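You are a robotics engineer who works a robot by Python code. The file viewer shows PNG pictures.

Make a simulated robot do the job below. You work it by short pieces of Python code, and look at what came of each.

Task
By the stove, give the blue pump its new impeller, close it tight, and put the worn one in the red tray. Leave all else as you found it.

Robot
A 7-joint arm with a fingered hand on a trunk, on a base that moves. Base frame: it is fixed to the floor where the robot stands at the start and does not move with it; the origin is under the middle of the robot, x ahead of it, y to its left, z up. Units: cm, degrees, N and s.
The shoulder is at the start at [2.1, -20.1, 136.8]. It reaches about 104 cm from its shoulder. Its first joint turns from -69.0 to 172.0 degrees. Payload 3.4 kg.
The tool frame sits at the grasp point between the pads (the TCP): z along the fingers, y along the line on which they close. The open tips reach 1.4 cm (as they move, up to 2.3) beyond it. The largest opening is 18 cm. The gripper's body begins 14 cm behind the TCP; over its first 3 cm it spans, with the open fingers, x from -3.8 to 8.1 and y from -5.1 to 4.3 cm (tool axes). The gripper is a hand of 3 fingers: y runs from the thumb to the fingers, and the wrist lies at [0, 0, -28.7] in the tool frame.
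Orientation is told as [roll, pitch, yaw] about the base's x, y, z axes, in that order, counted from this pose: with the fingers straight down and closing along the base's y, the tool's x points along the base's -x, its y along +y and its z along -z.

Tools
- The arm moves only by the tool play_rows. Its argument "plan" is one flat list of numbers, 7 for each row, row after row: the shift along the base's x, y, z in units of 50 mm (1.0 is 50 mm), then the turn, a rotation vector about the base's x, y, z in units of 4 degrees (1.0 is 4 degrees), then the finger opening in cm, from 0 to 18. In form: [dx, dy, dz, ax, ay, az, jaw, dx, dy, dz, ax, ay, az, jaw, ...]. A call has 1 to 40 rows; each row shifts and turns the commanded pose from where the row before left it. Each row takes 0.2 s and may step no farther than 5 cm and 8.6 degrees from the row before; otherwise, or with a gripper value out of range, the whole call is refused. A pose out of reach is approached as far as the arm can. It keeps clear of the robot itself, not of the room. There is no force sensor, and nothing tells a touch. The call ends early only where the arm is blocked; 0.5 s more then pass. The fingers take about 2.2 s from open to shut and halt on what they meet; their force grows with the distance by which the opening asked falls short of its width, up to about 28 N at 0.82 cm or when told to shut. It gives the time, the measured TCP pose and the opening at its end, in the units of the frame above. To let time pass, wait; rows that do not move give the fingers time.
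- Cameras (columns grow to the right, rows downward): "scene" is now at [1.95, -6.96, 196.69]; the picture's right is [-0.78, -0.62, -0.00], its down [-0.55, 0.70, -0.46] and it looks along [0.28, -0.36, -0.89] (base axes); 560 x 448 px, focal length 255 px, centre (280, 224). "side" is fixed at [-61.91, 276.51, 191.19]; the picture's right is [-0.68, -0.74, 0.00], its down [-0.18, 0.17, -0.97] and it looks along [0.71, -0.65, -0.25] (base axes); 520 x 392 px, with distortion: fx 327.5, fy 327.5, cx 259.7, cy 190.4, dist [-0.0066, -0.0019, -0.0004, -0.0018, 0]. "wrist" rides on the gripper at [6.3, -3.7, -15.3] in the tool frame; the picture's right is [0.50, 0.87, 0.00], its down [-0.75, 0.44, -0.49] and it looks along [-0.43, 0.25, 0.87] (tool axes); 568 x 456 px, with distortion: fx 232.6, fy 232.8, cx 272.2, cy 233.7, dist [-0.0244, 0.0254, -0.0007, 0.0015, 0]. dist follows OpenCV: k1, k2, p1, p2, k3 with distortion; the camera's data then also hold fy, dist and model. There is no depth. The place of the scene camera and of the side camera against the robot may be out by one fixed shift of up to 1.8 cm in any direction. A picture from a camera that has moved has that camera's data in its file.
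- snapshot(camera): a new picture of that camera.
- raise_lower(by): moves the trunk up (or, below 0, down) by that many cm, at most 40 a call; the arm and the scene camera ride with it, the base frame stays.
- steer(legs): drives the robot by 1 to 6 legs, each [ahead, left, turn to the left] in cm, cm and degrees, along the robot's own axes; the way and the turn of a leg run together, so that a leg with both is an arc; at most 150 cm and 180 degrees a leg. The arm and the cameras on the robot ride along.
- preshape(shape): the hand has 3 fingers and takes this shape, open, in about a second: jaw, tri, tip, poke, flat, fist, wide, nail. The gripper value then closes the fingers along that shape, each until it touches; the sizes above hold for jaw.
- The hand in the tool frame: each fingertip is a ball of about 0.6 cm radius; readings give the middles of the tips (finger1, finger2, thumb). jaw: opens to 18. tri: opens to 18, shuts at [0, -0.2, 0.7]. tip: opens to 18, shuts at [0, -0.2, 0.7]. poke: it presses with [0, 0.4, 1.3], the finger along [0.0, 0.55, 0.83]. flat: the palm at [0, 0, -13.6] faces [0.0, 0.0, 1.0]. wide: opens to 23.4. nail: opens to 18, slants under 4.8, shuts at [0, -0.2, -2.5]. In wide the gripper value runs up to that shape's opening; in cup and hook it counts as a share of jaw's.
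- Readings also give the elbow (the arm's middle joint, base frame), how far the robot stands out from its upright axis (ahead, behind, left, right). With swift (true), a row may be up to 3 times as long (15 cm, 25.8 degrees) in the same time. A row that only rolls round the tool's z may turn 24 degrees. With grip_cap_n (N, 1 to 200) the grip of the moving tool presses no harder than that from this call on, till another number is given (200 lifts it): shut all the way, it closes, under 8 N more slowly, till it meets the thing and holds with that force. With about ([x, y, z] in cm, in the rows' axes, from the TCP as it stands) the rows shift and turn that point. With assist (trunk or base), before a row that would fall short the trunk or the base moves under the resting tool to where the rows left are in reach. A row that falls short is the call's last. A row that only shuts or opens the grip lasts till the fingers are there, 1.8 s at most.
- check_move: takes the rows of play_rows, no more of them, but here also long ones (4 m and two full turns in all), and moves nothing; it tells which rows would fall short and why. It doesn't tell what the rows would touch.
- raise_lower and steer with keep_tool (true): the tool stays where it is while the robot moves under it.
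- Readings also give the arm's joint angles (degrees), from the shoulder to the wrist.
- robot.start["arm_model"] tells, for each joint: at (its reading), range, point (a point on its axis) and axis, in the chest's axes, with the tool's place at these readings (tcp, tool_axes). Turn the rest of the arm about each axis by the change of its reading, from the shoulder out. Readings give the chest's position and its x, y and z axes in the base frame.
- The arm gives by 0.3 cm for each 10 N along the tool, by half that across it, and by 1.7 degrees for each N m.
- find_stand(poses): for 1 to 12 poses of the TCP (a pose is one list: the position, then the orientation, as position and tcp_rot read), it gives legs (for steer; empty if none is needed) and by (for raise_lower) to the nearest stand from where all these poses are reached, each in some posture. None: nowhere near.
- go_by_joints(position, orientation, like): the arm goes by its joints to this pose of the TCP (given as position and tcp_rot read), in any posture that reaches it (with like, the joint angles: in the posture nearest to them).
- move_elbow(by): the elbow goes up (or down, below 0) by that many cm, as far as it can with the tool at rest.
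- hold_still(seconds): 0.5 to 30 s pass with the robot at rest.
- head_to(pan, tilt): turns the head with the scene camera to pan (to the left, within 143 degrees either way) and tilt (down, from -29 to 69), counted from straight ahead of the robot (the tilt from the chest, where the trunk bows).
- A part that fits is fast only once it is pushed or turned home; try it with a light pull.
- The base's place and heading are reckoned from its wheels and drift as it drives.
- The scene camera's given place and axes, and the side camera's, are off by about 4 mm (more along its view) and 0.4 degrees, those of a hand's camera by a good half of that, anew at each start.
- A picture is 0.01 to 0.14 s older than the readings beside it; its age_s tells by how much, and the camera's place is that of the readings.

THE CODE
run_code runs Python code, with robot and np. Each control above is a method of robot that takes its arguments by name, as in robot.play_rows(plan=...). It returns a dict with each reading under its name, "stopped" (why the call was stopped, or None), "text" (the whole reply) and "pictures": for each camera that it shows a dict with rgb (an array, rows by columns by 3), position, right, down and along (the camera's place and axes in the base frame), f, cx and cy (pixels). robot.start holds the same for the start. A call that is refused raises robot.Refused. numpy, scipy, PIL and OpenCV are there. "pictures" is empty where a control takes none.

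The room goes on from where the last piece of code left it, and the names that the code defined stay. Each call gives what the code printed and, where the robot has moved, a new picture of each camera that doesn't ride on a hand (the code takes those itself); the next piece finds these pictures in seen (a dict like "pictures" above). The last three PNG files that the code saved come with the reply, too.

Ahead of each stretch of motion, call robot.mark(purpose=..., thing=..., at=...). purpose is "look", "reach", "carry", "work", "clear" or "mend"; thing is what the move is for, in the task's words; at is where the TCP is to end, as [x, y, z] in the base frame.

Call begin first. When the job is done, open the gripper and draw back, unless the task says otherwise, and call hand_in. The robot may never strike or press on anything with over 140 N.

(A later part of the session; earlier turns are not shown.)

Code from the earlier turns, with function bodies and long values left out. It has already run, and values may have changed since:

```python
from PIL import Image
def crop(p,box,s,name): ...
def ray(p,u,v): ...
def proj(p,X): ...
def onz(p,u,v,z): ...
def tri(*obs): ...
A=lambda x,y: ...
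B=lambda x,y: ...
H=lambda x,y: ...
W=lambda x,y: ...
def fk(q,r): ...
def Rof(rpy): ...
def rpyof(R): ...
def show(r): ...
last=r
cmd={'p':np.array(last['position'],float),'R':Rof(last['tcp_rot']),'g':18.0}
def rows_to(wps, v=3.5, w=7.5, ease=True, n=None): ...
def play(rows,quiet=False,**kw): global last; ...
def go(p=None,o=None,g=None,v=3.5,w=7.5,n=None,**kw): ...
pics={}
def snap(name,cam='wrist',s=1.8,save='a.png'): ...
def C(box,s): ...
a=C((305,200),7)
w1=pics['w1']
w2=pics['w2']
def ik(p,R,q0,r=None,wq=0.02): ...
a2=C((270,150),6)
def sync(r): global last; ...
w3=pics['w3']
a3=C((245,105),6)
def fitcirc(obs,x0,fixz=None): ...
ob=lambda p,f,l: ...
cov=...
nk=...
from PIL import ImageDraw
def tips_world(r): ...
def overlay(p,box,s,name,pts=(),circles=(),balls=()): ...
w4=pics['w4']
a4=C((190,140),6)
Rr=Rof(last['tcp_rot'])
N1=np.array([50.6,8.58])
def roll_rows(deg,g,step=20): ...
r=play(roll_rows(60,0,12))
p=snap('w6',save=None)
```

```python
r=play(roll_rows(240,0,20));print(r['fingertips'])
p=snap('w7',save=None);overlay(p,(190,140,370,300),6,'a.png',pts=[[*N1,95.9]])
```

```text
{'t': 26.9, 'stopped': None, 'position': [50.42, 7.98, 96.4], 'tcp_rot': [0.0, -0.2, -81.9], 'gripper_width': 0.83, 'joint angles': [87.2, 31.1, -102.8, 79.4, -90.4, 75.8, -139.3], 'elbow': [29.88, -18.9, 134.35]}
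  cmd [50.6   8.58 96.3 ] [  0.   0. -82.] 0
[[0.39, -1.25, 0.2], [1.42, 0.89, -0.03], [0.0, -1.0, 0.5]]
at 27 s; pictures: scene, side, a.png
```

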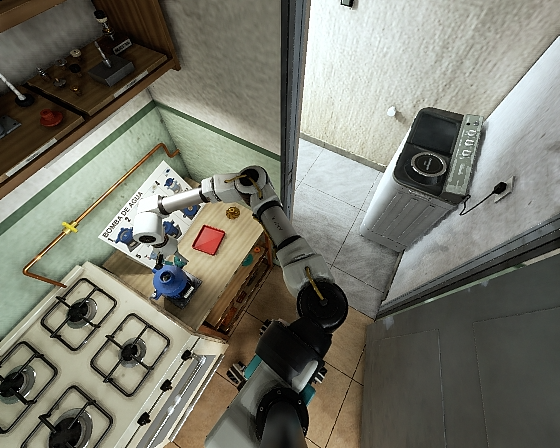

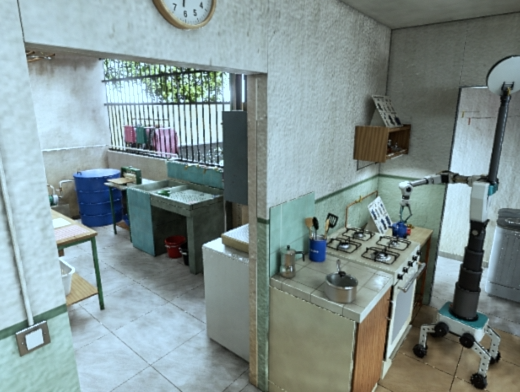

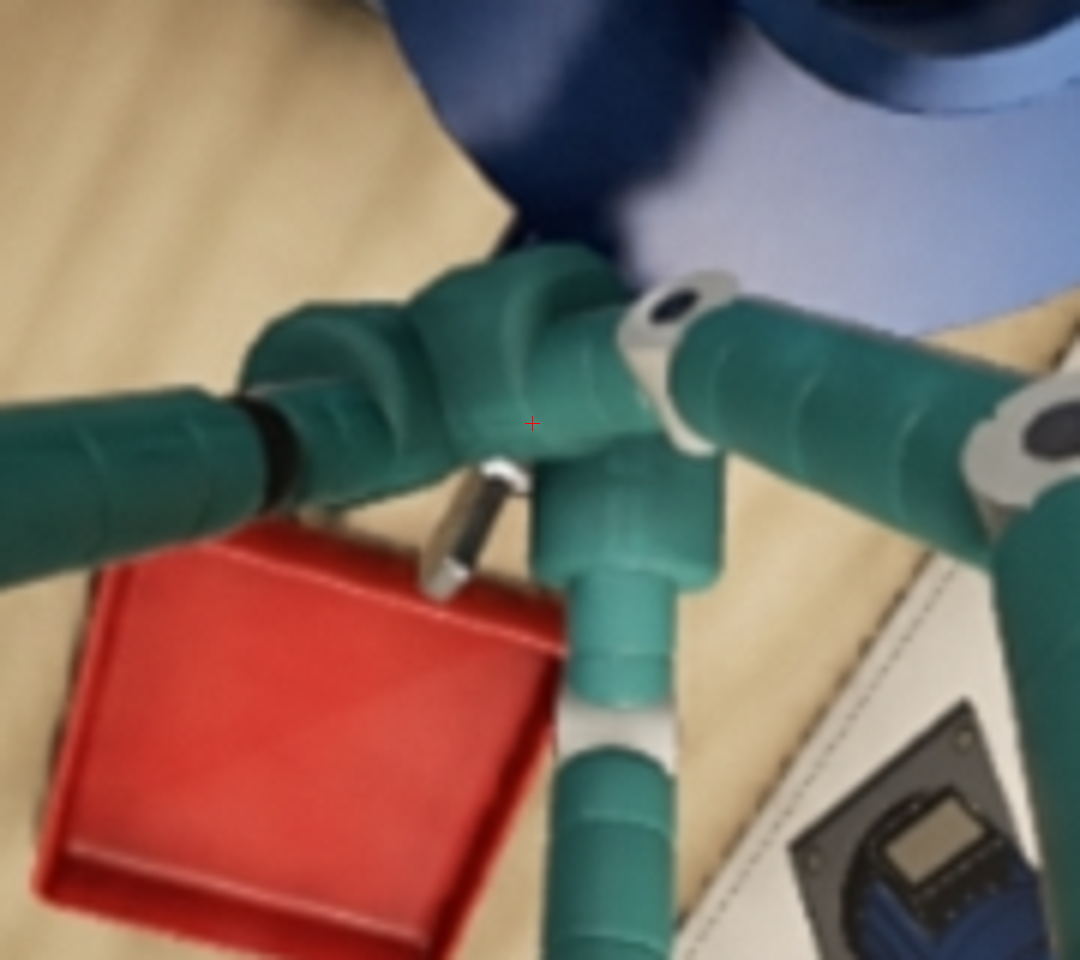

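```python
robot.mark(purpose='mend',thing='near wing nut',at=[*N1,96.3])
r=play([[0,0,0,0,0,0,3.4]]);print(r['fingertips'])
p=snap('w8',save=None);overlay(p,(190,140,370,300),6,'a.png',pts=[[*N1,95.9]],circles=[([49.54,16.55,94.46],6.03)])
crop(p,(0,0,568,456),1.8,'b.png')
```

```text
{'t': 28.2, 'stopped': None, 'position': [50.59, 8.67, 96.4], 'tcp_rot': [0.0, 0.1, -82.0], 'gripper_width': 3.27, 'joint angles': [87.0, 31.1, -102.6, 79.2, -90.1, 75.6, -139.4], 'elbow': [30.01, -19.16, 134.31]}
  cmd [50.6   8.58 96.3 ] [  0.   0. -82.] 3.4
[[1.96, 1.23, 0.81], [-2.08, 1.21, 0.74], [-0.01, -2.3, 0.79]]
at 28 s; pictures: scene, side, a.png, b.png
```

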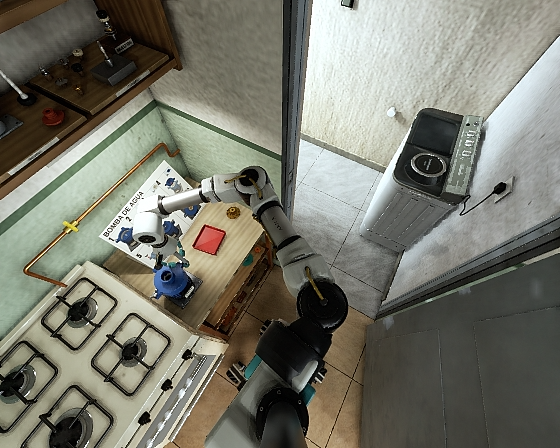

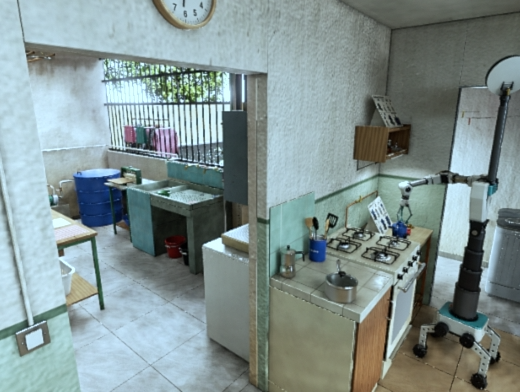

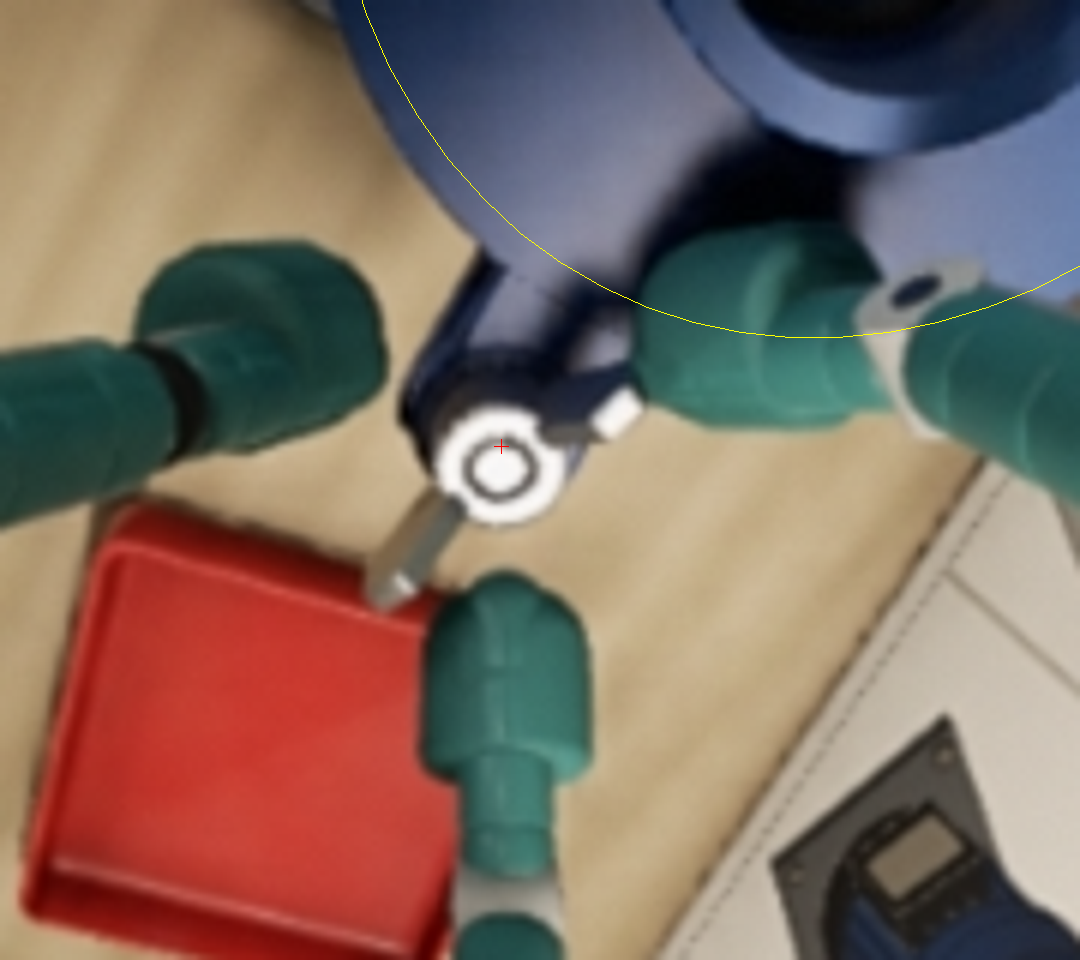

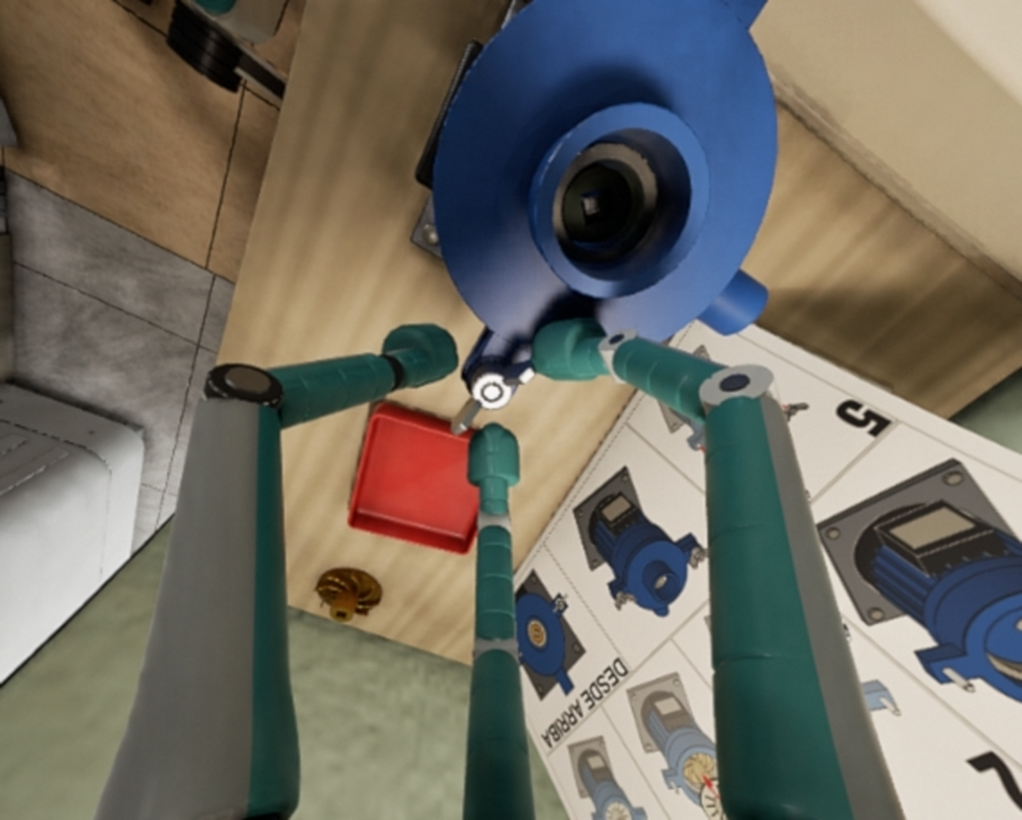

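```python
w5,w6,w7,w8=[pics[k] for k in('w5','w6','w7','w8')]
A1=onz(w8,*a4(400,585),96.9);A2=onz(w8,*a4(617,413),96.9)
print(A1,A2,np.degrees(np.arctan2(*(A2-A1)[1::-1])),np.linalg.norm(A2-A1))
A1=onz(w5,*a4(340,497),96.9);A2=onz(w5,*a4(641,494),96.9)
print(A1,A2,np.degrees(np.arctan2(*(A2-A1)[1::-1])),np.linalg.norm(A2-A1))
im=Image.new('RGB',(1200,400))
for i,p in enumerate((w5,w6,w8)):
    im.paste(Image.fromarray(p['rgb']).crop((257,201,289,233)).resize((400,400),Image.BICUBIC),(400*i,0))
im.save('a.png')
for k in('w4','w5','w6','w7','w8'):
    p=pics[k];Rr=Rof(p['rpy']);print(k,((p['position']-p['tcp'])@Rr).round(2),(p['along']@Rr).round(4),(p['right']@Rr).round(4),p['tcp'],p['rpy'])
crop(w8,(225,0,445,200),5,'b.png')
crop(w4,(0,0,568,456),2,'c.png')
```

```text
[50.48955385  6.68920051 96.9       ] [51.10513789 10.08896165 96.9       ] 79.73682958541464 3.455042629441594
[50.88202347  6.96157942 96.9       ] [50.35804337 10.46650273 96.9       ] 98.50265124478823 3.5438739513086017
w4 [  6.28  -3.81 -15.35] [-0.4262  0.2462  0.8705] [ 4.991e-01  8.665e-01 -7.000e-04] [50.62  8.78 99.43] [ -0.1   0.2 -22. ]
w5 [  6.42  -3.56 -15.3 ] [-0.4255  0.2477  0.8704] [ 0.4992  0.8664 -0.0024] [50.6   8.62 96.3 ] [ -0.1   0.2 -22. ]
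w6 [  6.34  -3.68 -15.31] [-0.4264  0.2435  0.8712] [0.498  0.8673 0.0013] [50.53  8.57 96.34] [ 0.2  0.2 38.1]
w7 [  6.41  -3.62 -15.43] [-0.4267  0.2459  0.8704] [0.5016 0.8651 0.0015] [50.42  7.98 96.4 ] [  0.   -0.2 -81.9]
w8 [  6.17  -3.67 -15.4 ] [-0.4255  0.2447  0.8714] [0.5018 0.8651 0.0021] [50.59  8.67 96.4 ] [  0.    0.1 -82. ]
at 28 s; pictures: a.png, b.png, c.png
```

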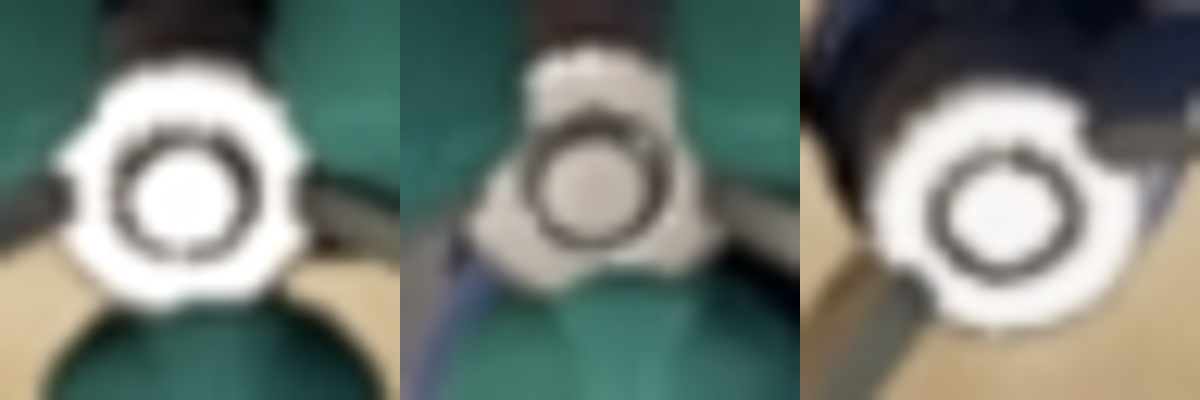

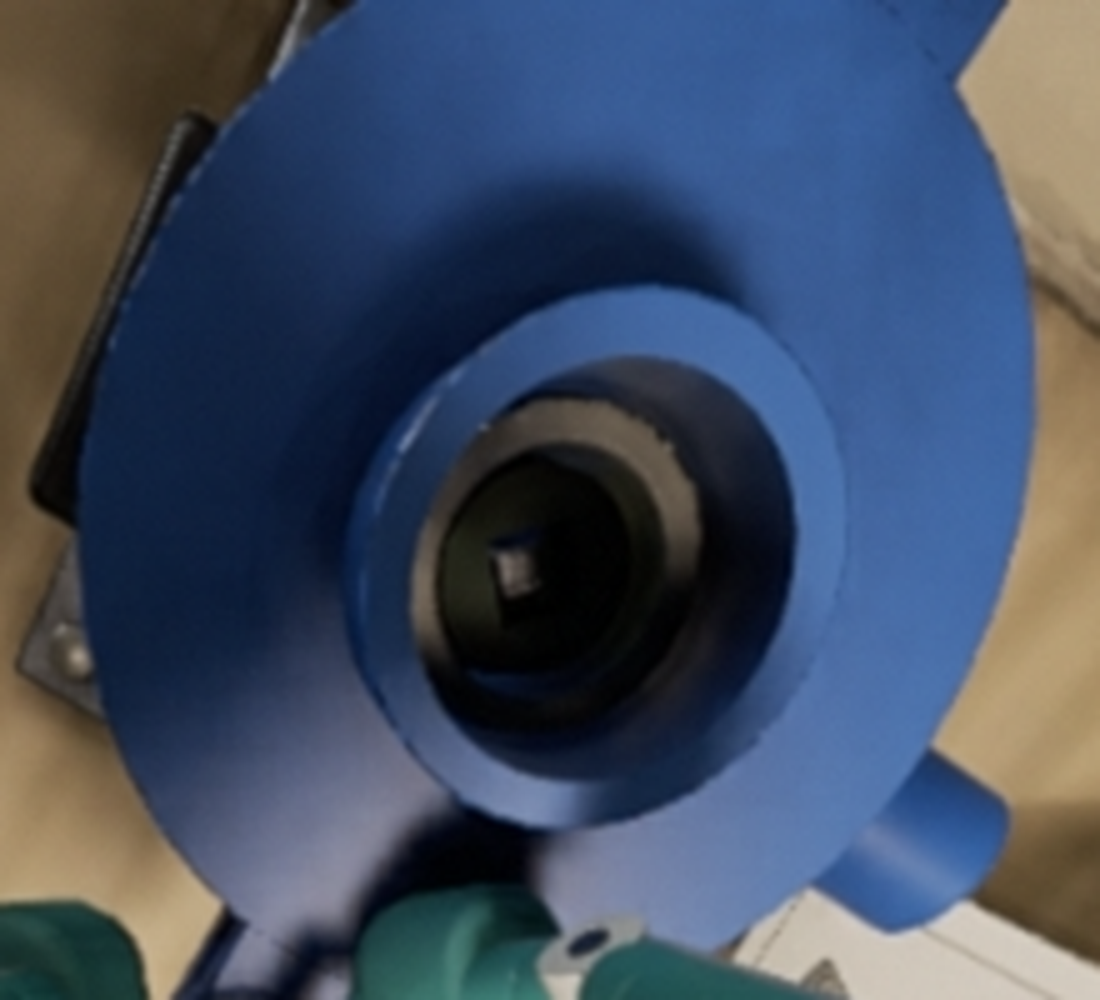

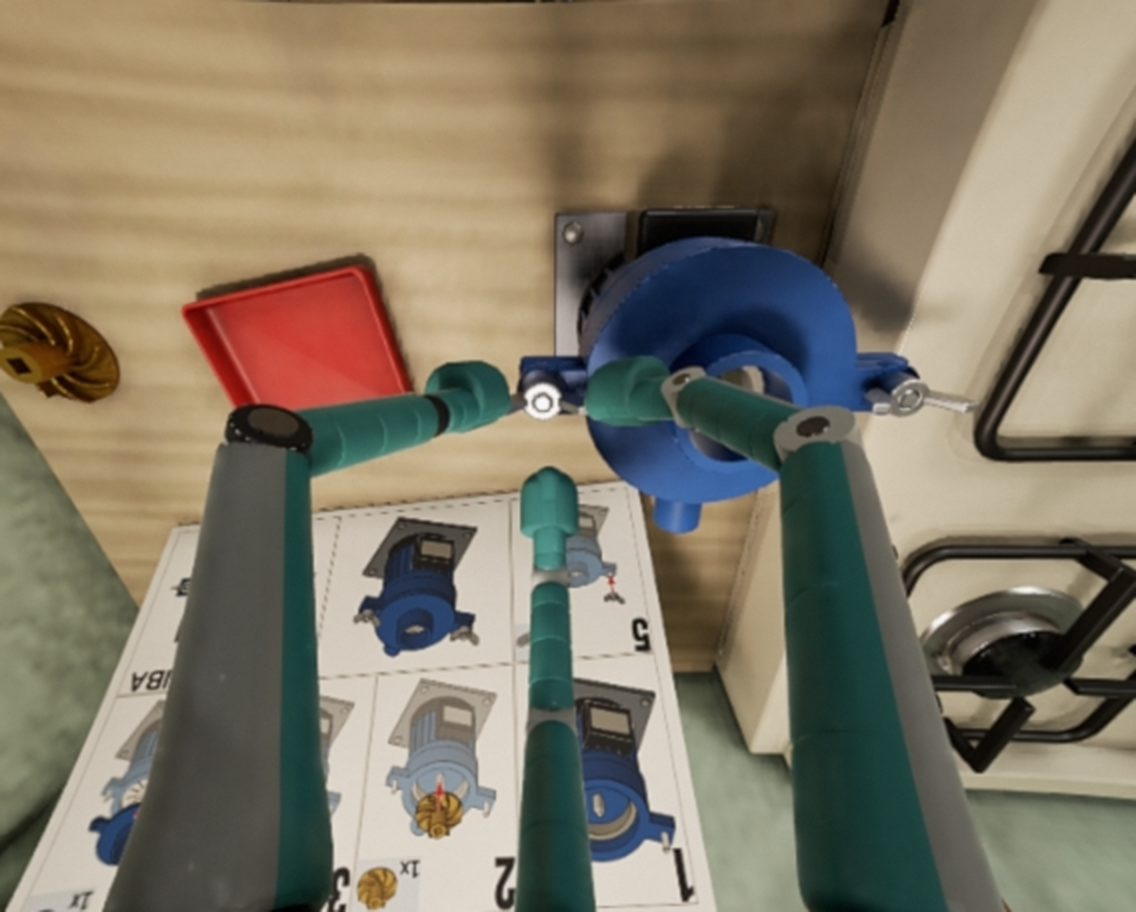

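```python
for z in (96.6,97,97.5,98):
    print(z,[np.linalg.norm(onz(w8,*a4(*q),z)[:2]-[50.6,8.62]).round(2) for q in((137,335),(160,268),(225,242),(300,245),(860,250),(830,222))])
a8=C((225,0),5)
nk8=ob(w8,a8,[(650,285),(760,322),(830,430),(847,540),(800,700),(690,795),(560,830),(440,790),(365,650),(375,520),(450,380),(560,303)])
print(fitcirc(nk8,[49.5,16.5,97.5,2.6],97.55),fitcirc(nk+nk8,[49.5,16.5,97.5,2.6]))
cv8=ob(w8,a8,[(345,10),(200,160),(110,350),(78,530),(105,720),(160,840),(215,895),(750,935),(830,870),(925,760),(1000,610),(1033,420),(1020,240),(965,100)])
print(fitcirc(cv8,[49.5,16.5,94.5,6],94.5),fitcirc(cov+cv8,[49.5,16.5,94.5,6]))
print(tri((w4,*a4(489,367)),(w5,*a4(491,460)),(w6,*a4(496,452)),(w8,*a4(498,468))))
print(onz(w4,907/2-.25,397/2-.25,95.95))
```

```text
96.6 [np.float64(4.54), np.float64(4.58), np.float64(4.15), np.float64(3.55), np.float64(4.77), np.float64(4.66)]
97 [np.float64(4.49), np.float64(4.57), np.float64(4.17), np.float64(3.6), np.float64(4.75), np.float64(4.66)]
97.5 [np.float64(4.45), np.float64(4.56), np.float64(4.21), np.float64(3.68), np.float64(4.73), np.float64(4.67)]
98 [np.float64(4.41), np.float64(4.55), np.float64(4.24), np.float64(3.76), np.float64(4.73), np.float64(4.68)]
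(array([49.63, 16.17, 97.55,  2.64]), np.float64(0.032)) (array([49.47, 16.26, 97.68,  2.59]), np.float64(0.108))
(array([49.68, 16.18, 94.5 ,  6.18]), np.float64(0.028)) (array([49.49, 16.33, 94.74,  6.02]), np.float64(0.132))
(array([50.58,  8.51, 96.13]), [0.03, 0.2, 0.13, 0.13])
[48.30929591 23.98815634 95.95      ]
at 28 s; pictures: none, as the robot has not moved
```

```python
N1=np.array([50.6,8.56])
def yaw_now(): return rpyof(cmd['R'])[2]
def dz_rows(dz,g,n=1,dxy=(0,0),dyaw=0): return [[dxy[0]/5/n,dxy[1]/5/n,dz/5/n,0,0,dyaw/4/n,g] for _ in range(n)]
robot.mark(purpose='reach',thing='near wing nut',at=[*N1,96.4])
rows=dz_rows(2.5,3.2,2,dyaw=-4)+roll_rows(-258.3+8,3.2,23.5)+dz_rows(0,3.2,1,dyaw=-4)+dz_rows(-2.4,3.2,2)
play(rows)
r=play([[0,0,0,0,0,0,0]],grip_cap_n=9);print(r['fingertips'])
p=snap('w9',save=None);overlay(p,(190,140,370,300),6,'a.png',pts=[[*N1,96.0]])
```

```text
{'t': 31.8, 'stopped': None, 'position': [50.65, 8.5, 96.65], 'tcp_rot': [0.1, -0.1, 19.5], 'gripper_width': 3.08, 'joint angles': [88.9, 30.8, -105.6, 79.5, -88.2, 73.6, 119.3], 'elbow': [30.59, -18.77, 135.33]}
  cmd [50.6   8.58 96.4 ] [ 0.   0.  19.7] 3.2
{'t': 33.0, 'stopped': None, 'position': [50.7, 8.73, 96.6], 'tcp_rot': [0.1, -0.2, 19.5], 'gripper_width': 1.37, 'joint angles': [88.9, 30.7, -105.6, 79.5, -88.3, 73.5, 119.3], 'elbow': [30.26, -19.02, 135.26]}
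  cmd [50.6   8.58 96.4 ] [ 0.   0.  19.7] 0
[[1.2, 0.61, 0.81], [-0.98, 0.39, 0.84], [0.06, -1.57, 0.67]]
at 33 s; pictures: scene, side, a.png
```

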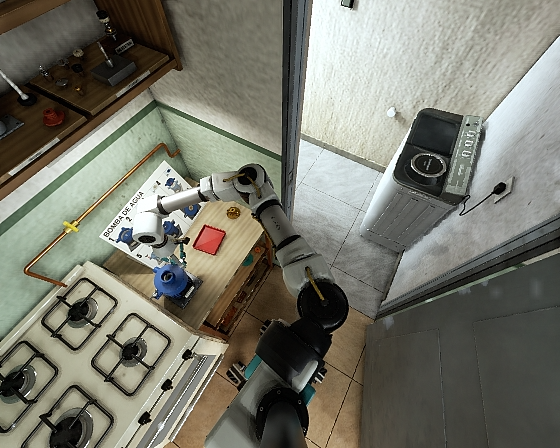

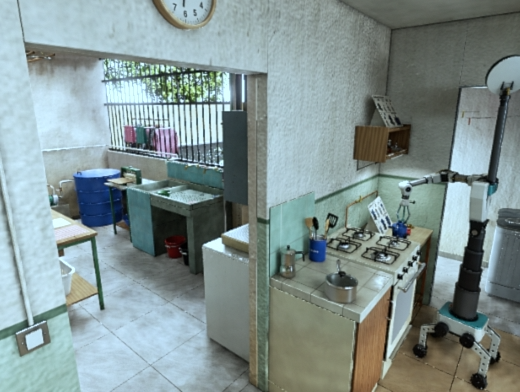

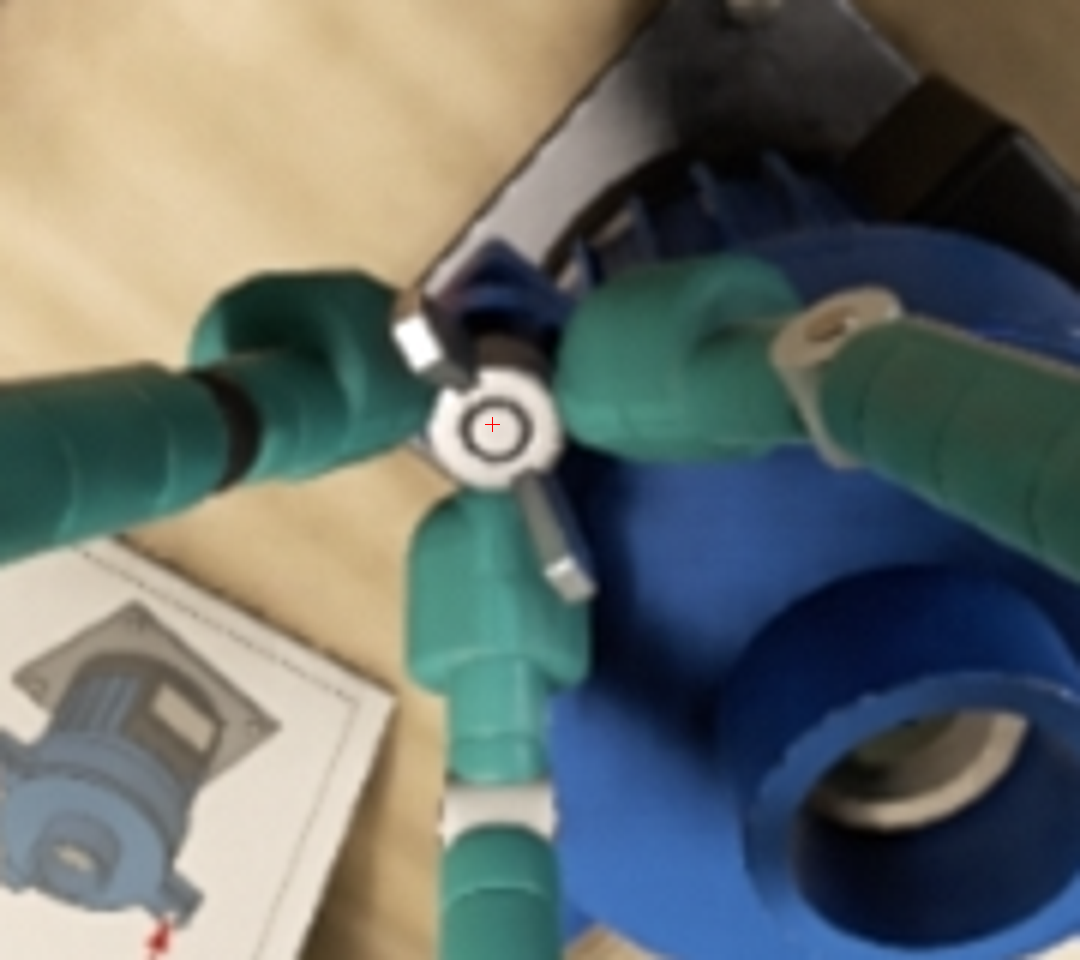

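```python
robot.mark(purpose='work',thing='near wing nut',at=[*N1,96.8])
rows=roll_rows(280,0,20)
for r_ in rows: r_[2]=0.25/5/len(rows)
try:
    r=play(rows)
except robot.Refused as e:
    print('refused',e)
    r=play(roll_rows(140,0,20)+dz_rows(.2,0,1,dyaw=8)+roll_rows(132,0,20))
print(r['fingertips'])
p=snap('w10',save=None);overlay(p,(190,140,370,300),6,'a.png',pts=[[*N1,96.0]])
```

```text
{'t': 36.5, 'stopped': None, 'position': [50.8, 8.39, 96.58], 'tcp_rot': [0.2, -0.5, -60.3], 'gripper_width': 1.53, 'joint angles': [87.7, 31.1, -103.3, 79.5, -90.1, 75.4, -160.8], 'elbow': [29.91, -18.91, 134.55]}
  cmd [50.6   8.58 96.65] [  0.    0.  -60.3] 0
[[1.08, 0.55, 0.73], [-0.87, 0.4, 0.63], [0.02, -1.28, 0.56]]
at 36 s; pictures: scene, side, a.png
```

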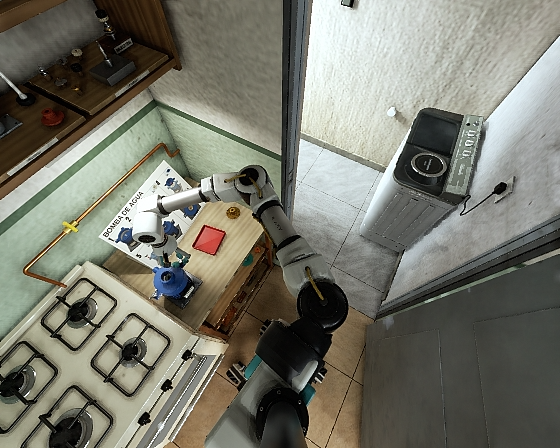

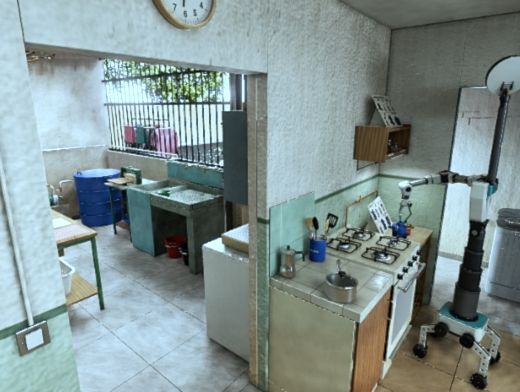

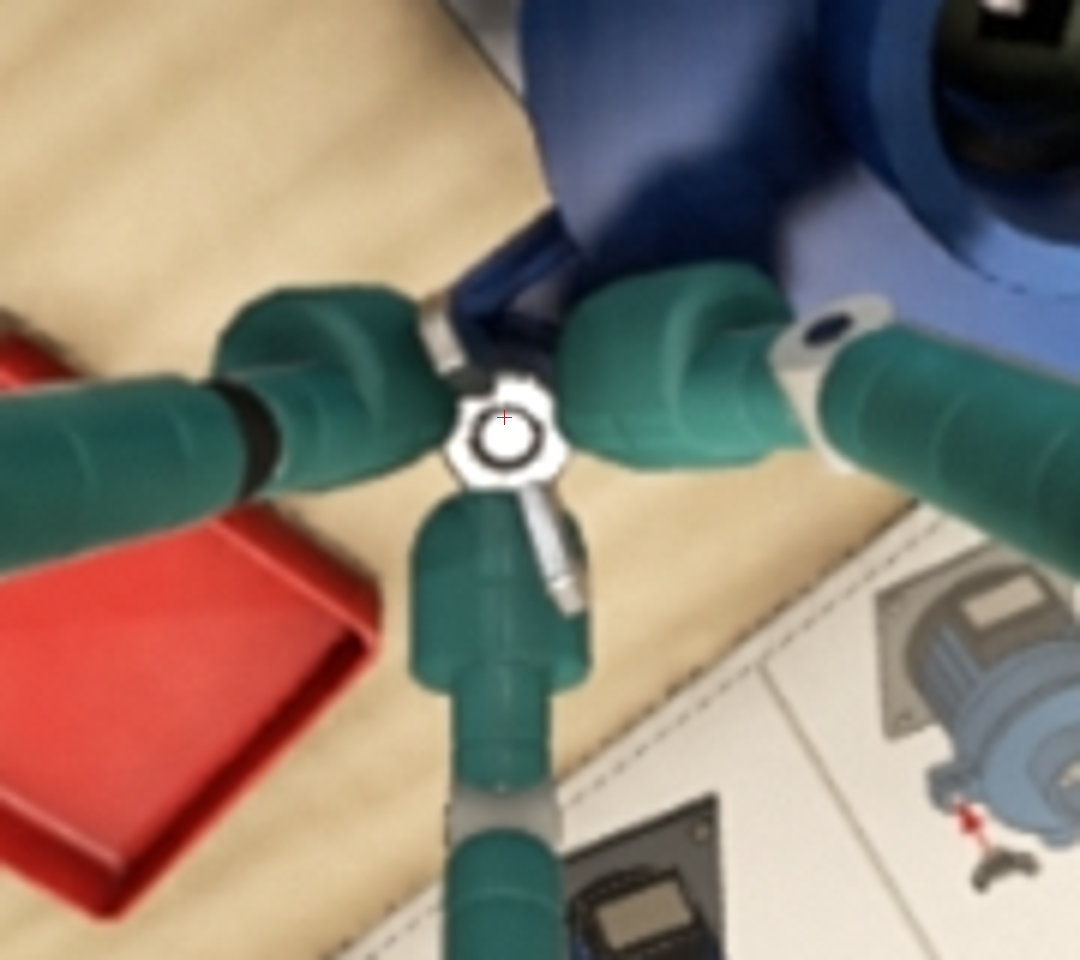

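```python
r=play(dz_rows(.5,0,2));print(r['fingertips'])
p=snap('w11',save=None);overlay(p,(190,140,370,300),6,'a.png',pts=[[*N1,96.0]])
def strip(names,box=(250,190,300,240),s=8,name='b.png'):
    w=(box[2]-box[0])*s;h=(box[3]-box[1])*s
    im=Image.new('RGB',(w*len(names),h))
    for i,k in enumerate(names): im.paste(Image.fromarray(pics[k]['rgb']).crop(box).resize((w,h),Image.BICUBIC),(w*i,0))
    im.save(name)
strip(['w9','w10','w11'])
```

```text
{'t': 37.0, 'stopped': None, 'position': [50.87, 8.26, 96.73], 'tcp_rot': [0.1, -0.3, -60.0], 'gripper_width': 1.51, 'joint angles': [87.9, 31.1, -103.2, 79.7, -90.1, 75.6, -160.8], 'elbow': [30.29, -19.16, 135.01]}
  cmd [50.6   8.58 97.15] [  0.    0.  -60.3] 0
[[1.08, 0.55, 0.73], [-0.87, 0.4, 0.63], [0.02, -1.28, 0.56]]
at 37 s; pictures: scene, side, a.png, b.png
```

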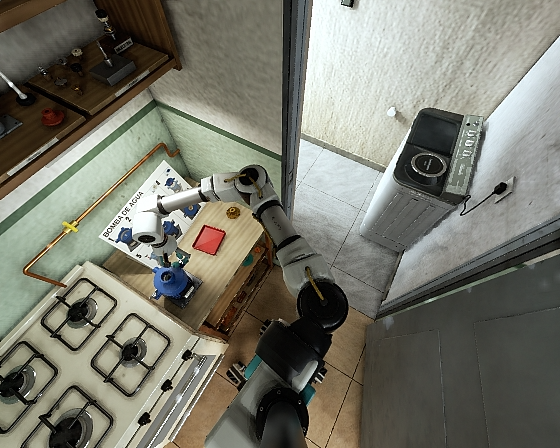

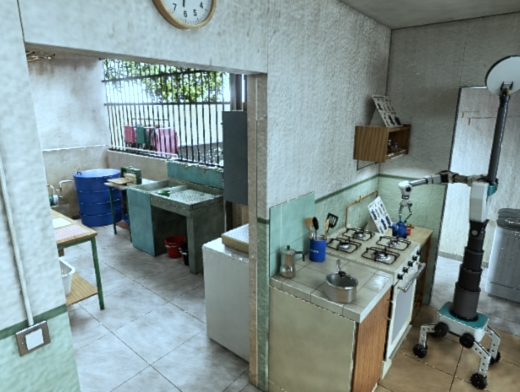

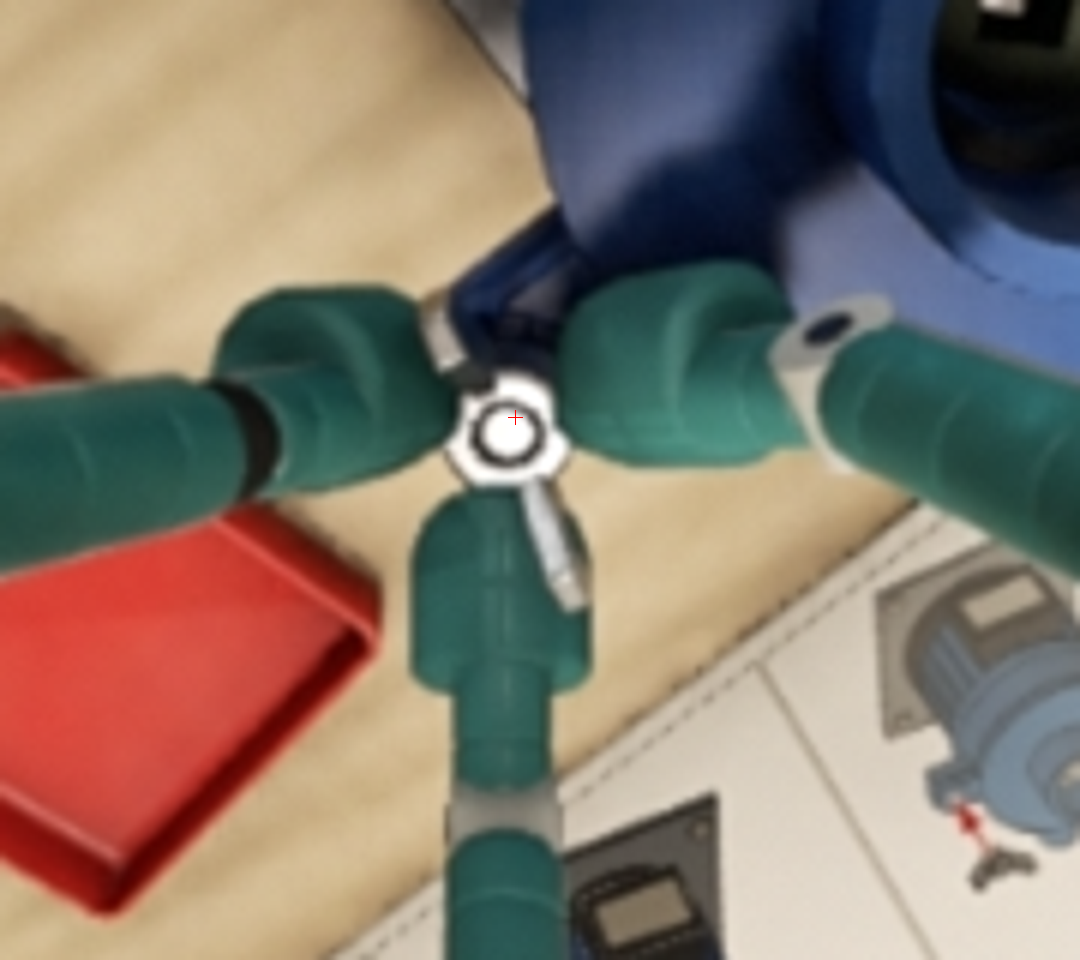

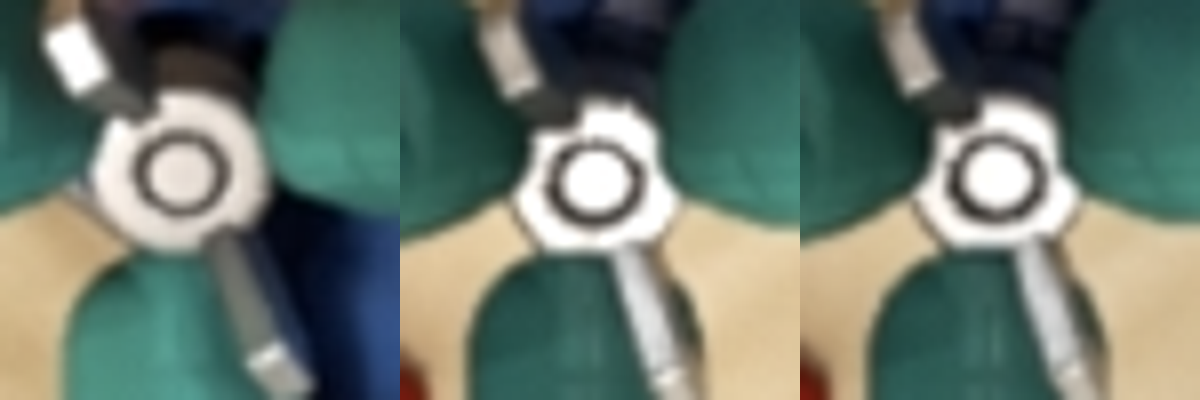

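```python
r=robot.snapshot(camera='wrist');print(r['text'])
p=snap('w12',save=None);strip(['w10','w11','w12'])
```

```text
taken
at 37 s; pictures: b.png
```

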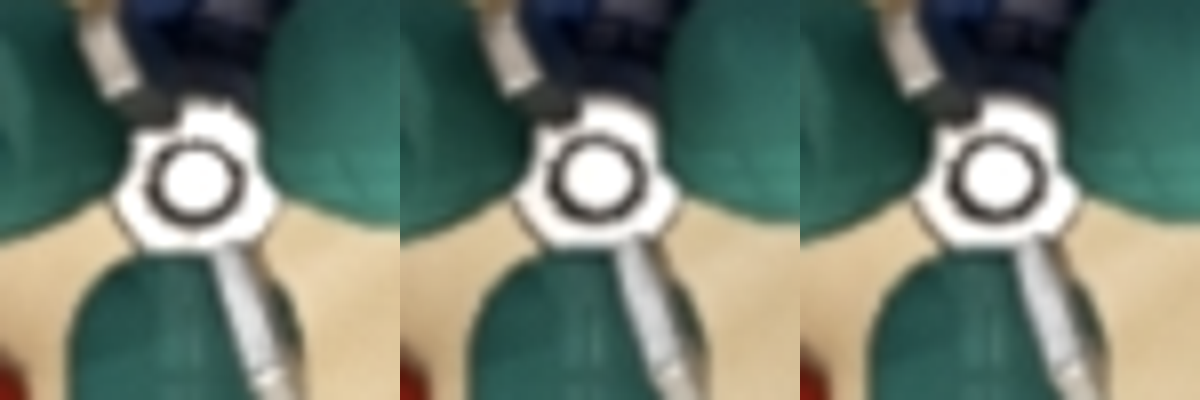

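```python
def wingang(p,q1,q2,z,f=a4):
    A1=onz(p,*f(*q1),z);A2=onz(p,*f(*q2),z)
    return round(np.degrees(np.arctan2(*(A2-A1)[1::-1]))%180,1),((A1+A2)/2).round(2),np.linalg.norm(A2-A1).round(2)
print(wingang(pics['w9'],(418,342),(570,578),97),wingang(pics['w11'],(443,340),(568,590),97.1))
psi=299.7
def regrip(newpsi,z,xy,cap=9,g=3.2,lift=98.9):
    global psi
    d=newpsi-psi
    play([[0,0,0,0,0,0,g]],quiet=True)
    up=lift-cmd['p'][2];s=np.sign(d)*4
    rows=dz_rows(up,g,2,dxy=np.array(xy)-cmd['p'][:2],dyaw=s)+roll_rows(d-2*s,g,23.5)+dz_rows(0,g,1,dyaw=s)+dz_rows(z-lift,g,2)
    play(rows,quiet=True);psi=newpsi
    r=play([[0,0,0,0,0,0,0]],grip_cap_n=cap);print(r['fingertips'])
def stroke(deg,rise,step=20,g=0):
    global psi
    rows=roll_rows(deg,g,step)
    for r_ in rows: r_[2]=rise/5/len(rows)
    r=play(rows);psi+=deg;print(r['fingertips']);return r
```

```text
(np.float64(79.8), array([50.6 ,  8.66, 97.  ]), np.float64(3.58)) (np.float64(174.5), array([50.74,  8.38, 97.1 ]), np.float64(3.58))
at 37 s; pictures: none, as the robot has not moved
```

```python
robot.mark(purpose='work',thing='near wing nut',at=[*N1,96.9])
regrip(-5.5,96.55,[50.63,8.52])
snap('w13',save=None)
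r=stroke(310,0.4)
p=snap('w14',save=None);overlay(p,(190,140,370,300),6,'a.png',pts=[[*N1,96.0]]);strip(['w9','w13','w14'])
```

```text
{'t': 44.0, 'stopped': None, 'position': [50.75, 8.44, 96.62], 'tcp_rot': [0.0, -0.1, -5.2], 'gripper_width': 1.28, 'joint angles': [91.3, 30.6, -108.9, 79.9, -85.9, 72.1, 144.0], 'elbow': [30.39, -18.94, 136.18]}
  cmd [50.63  8.52 96.55] [ 0.   0.  -5.5] 0
[[1.08, 0.67, 0.75], [-1.1, 0.75, 0.73], [-0.05, -1.16, 0.69]]
{'t': 47.8, 'stopped': None, 'position': [50.7, 8.34, 96.76], 'tcp_rot': [-0.3, 0.1, -55.4], 'gripper_width': 1.11, 'joint angles': [88.6, 31.0, -104.1, 79.6, -88.8, 75.3, -165.7], 'elbow': [30.14, -19.1, 134.74]}
  cmd [50.63  8.52 96.95] [  0.    0.  -55.5] 0
[[1.01, 0.6, 0.67], [-1.04, 0.58, 0.76], [0.04, -1.14, 0.77]]
at 48 s; pictures: scene, side, a.png, b.png
```

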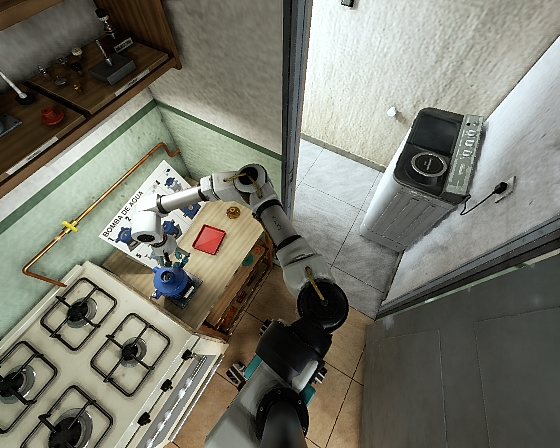

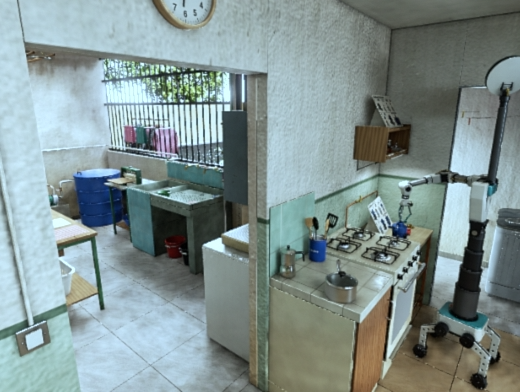

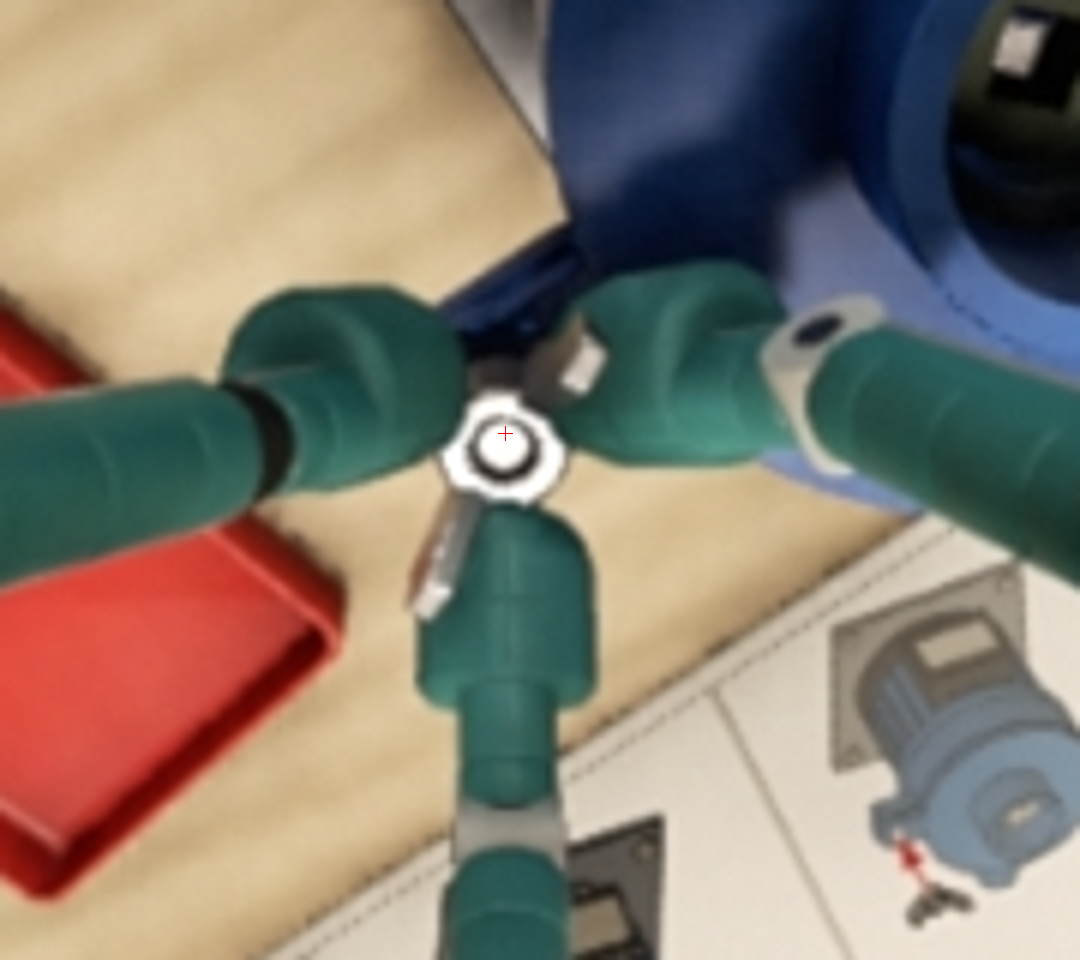

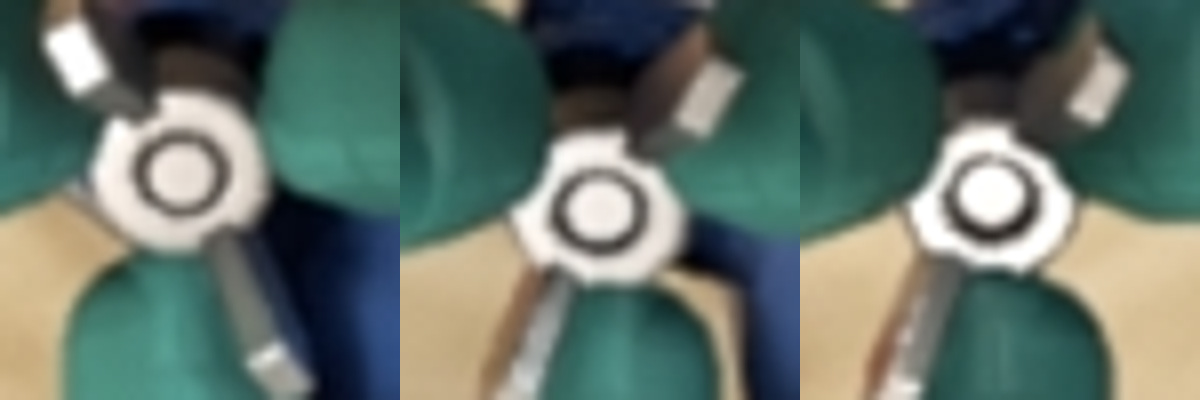

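```python
wa=wingang(pics['w14'],(582,366),(432,600),97.2);print(wa)
def startpsi(w,lo=-28): return (w-lo)%60+lo
N1=np.array([50.73,8.42])
ps=startpsi(wa[0]);print(ps)
regrip(ps,96.65,N1,lift=99.0)
snap('w15',save=None)
r=stroke(305-ps,0.45)
p=snap('w16',save=None);overlay(p,(190,140,370,300),6,'a.png',pts=[[*N1,96.2]]);strip(['w14','w15','w16'])
```

```text
(np.float64(124.6), array([50.75,  8.46, 97.2 ]), np.float64(3.56))
4.599999999999994
{'t': 54.4, 'stopped': None, 'position': [50.62, 8.44, 96.71], 'tcp_rot': [0.1, -0.1, 4.7], 'gripper_width': 1.07, 'joint angles': [91.3, 30.4, -109.5, 79.5, -85.6, 71.5, 133.6], 'elbow': [30.53, -18.93, 136.98]}
  cmd [50.73  8.42 96.65] [0.  0.  4.6] 0
[[1.28, 0.78, 0.84], [-1.18, 0.77, 0.6], [0.05, -1.27, 0.82]]
{'t': 58.2, 'stopped': None, 'position': [50.41, 8.35, 96.9], 'tcp_rot': [0.0, 0.2, -54.7], 'gripper_width': 0.95, 'joint angles': [89.0, 31.2, -105.3, 79.9, -88.3, 74.2, -166.5], 'elbow': [30.31, -19.13, 135.49]}
  cmd [50.73  8.42 97.1 ] [  0.   0. -55.] 0
[[1.11, 0.63, 0.67], [-1.1, 0.77, 0.71], [0.02, -0.98, 0.79]]
at 58 s; pictures: scene, side, a.png, b.png
```

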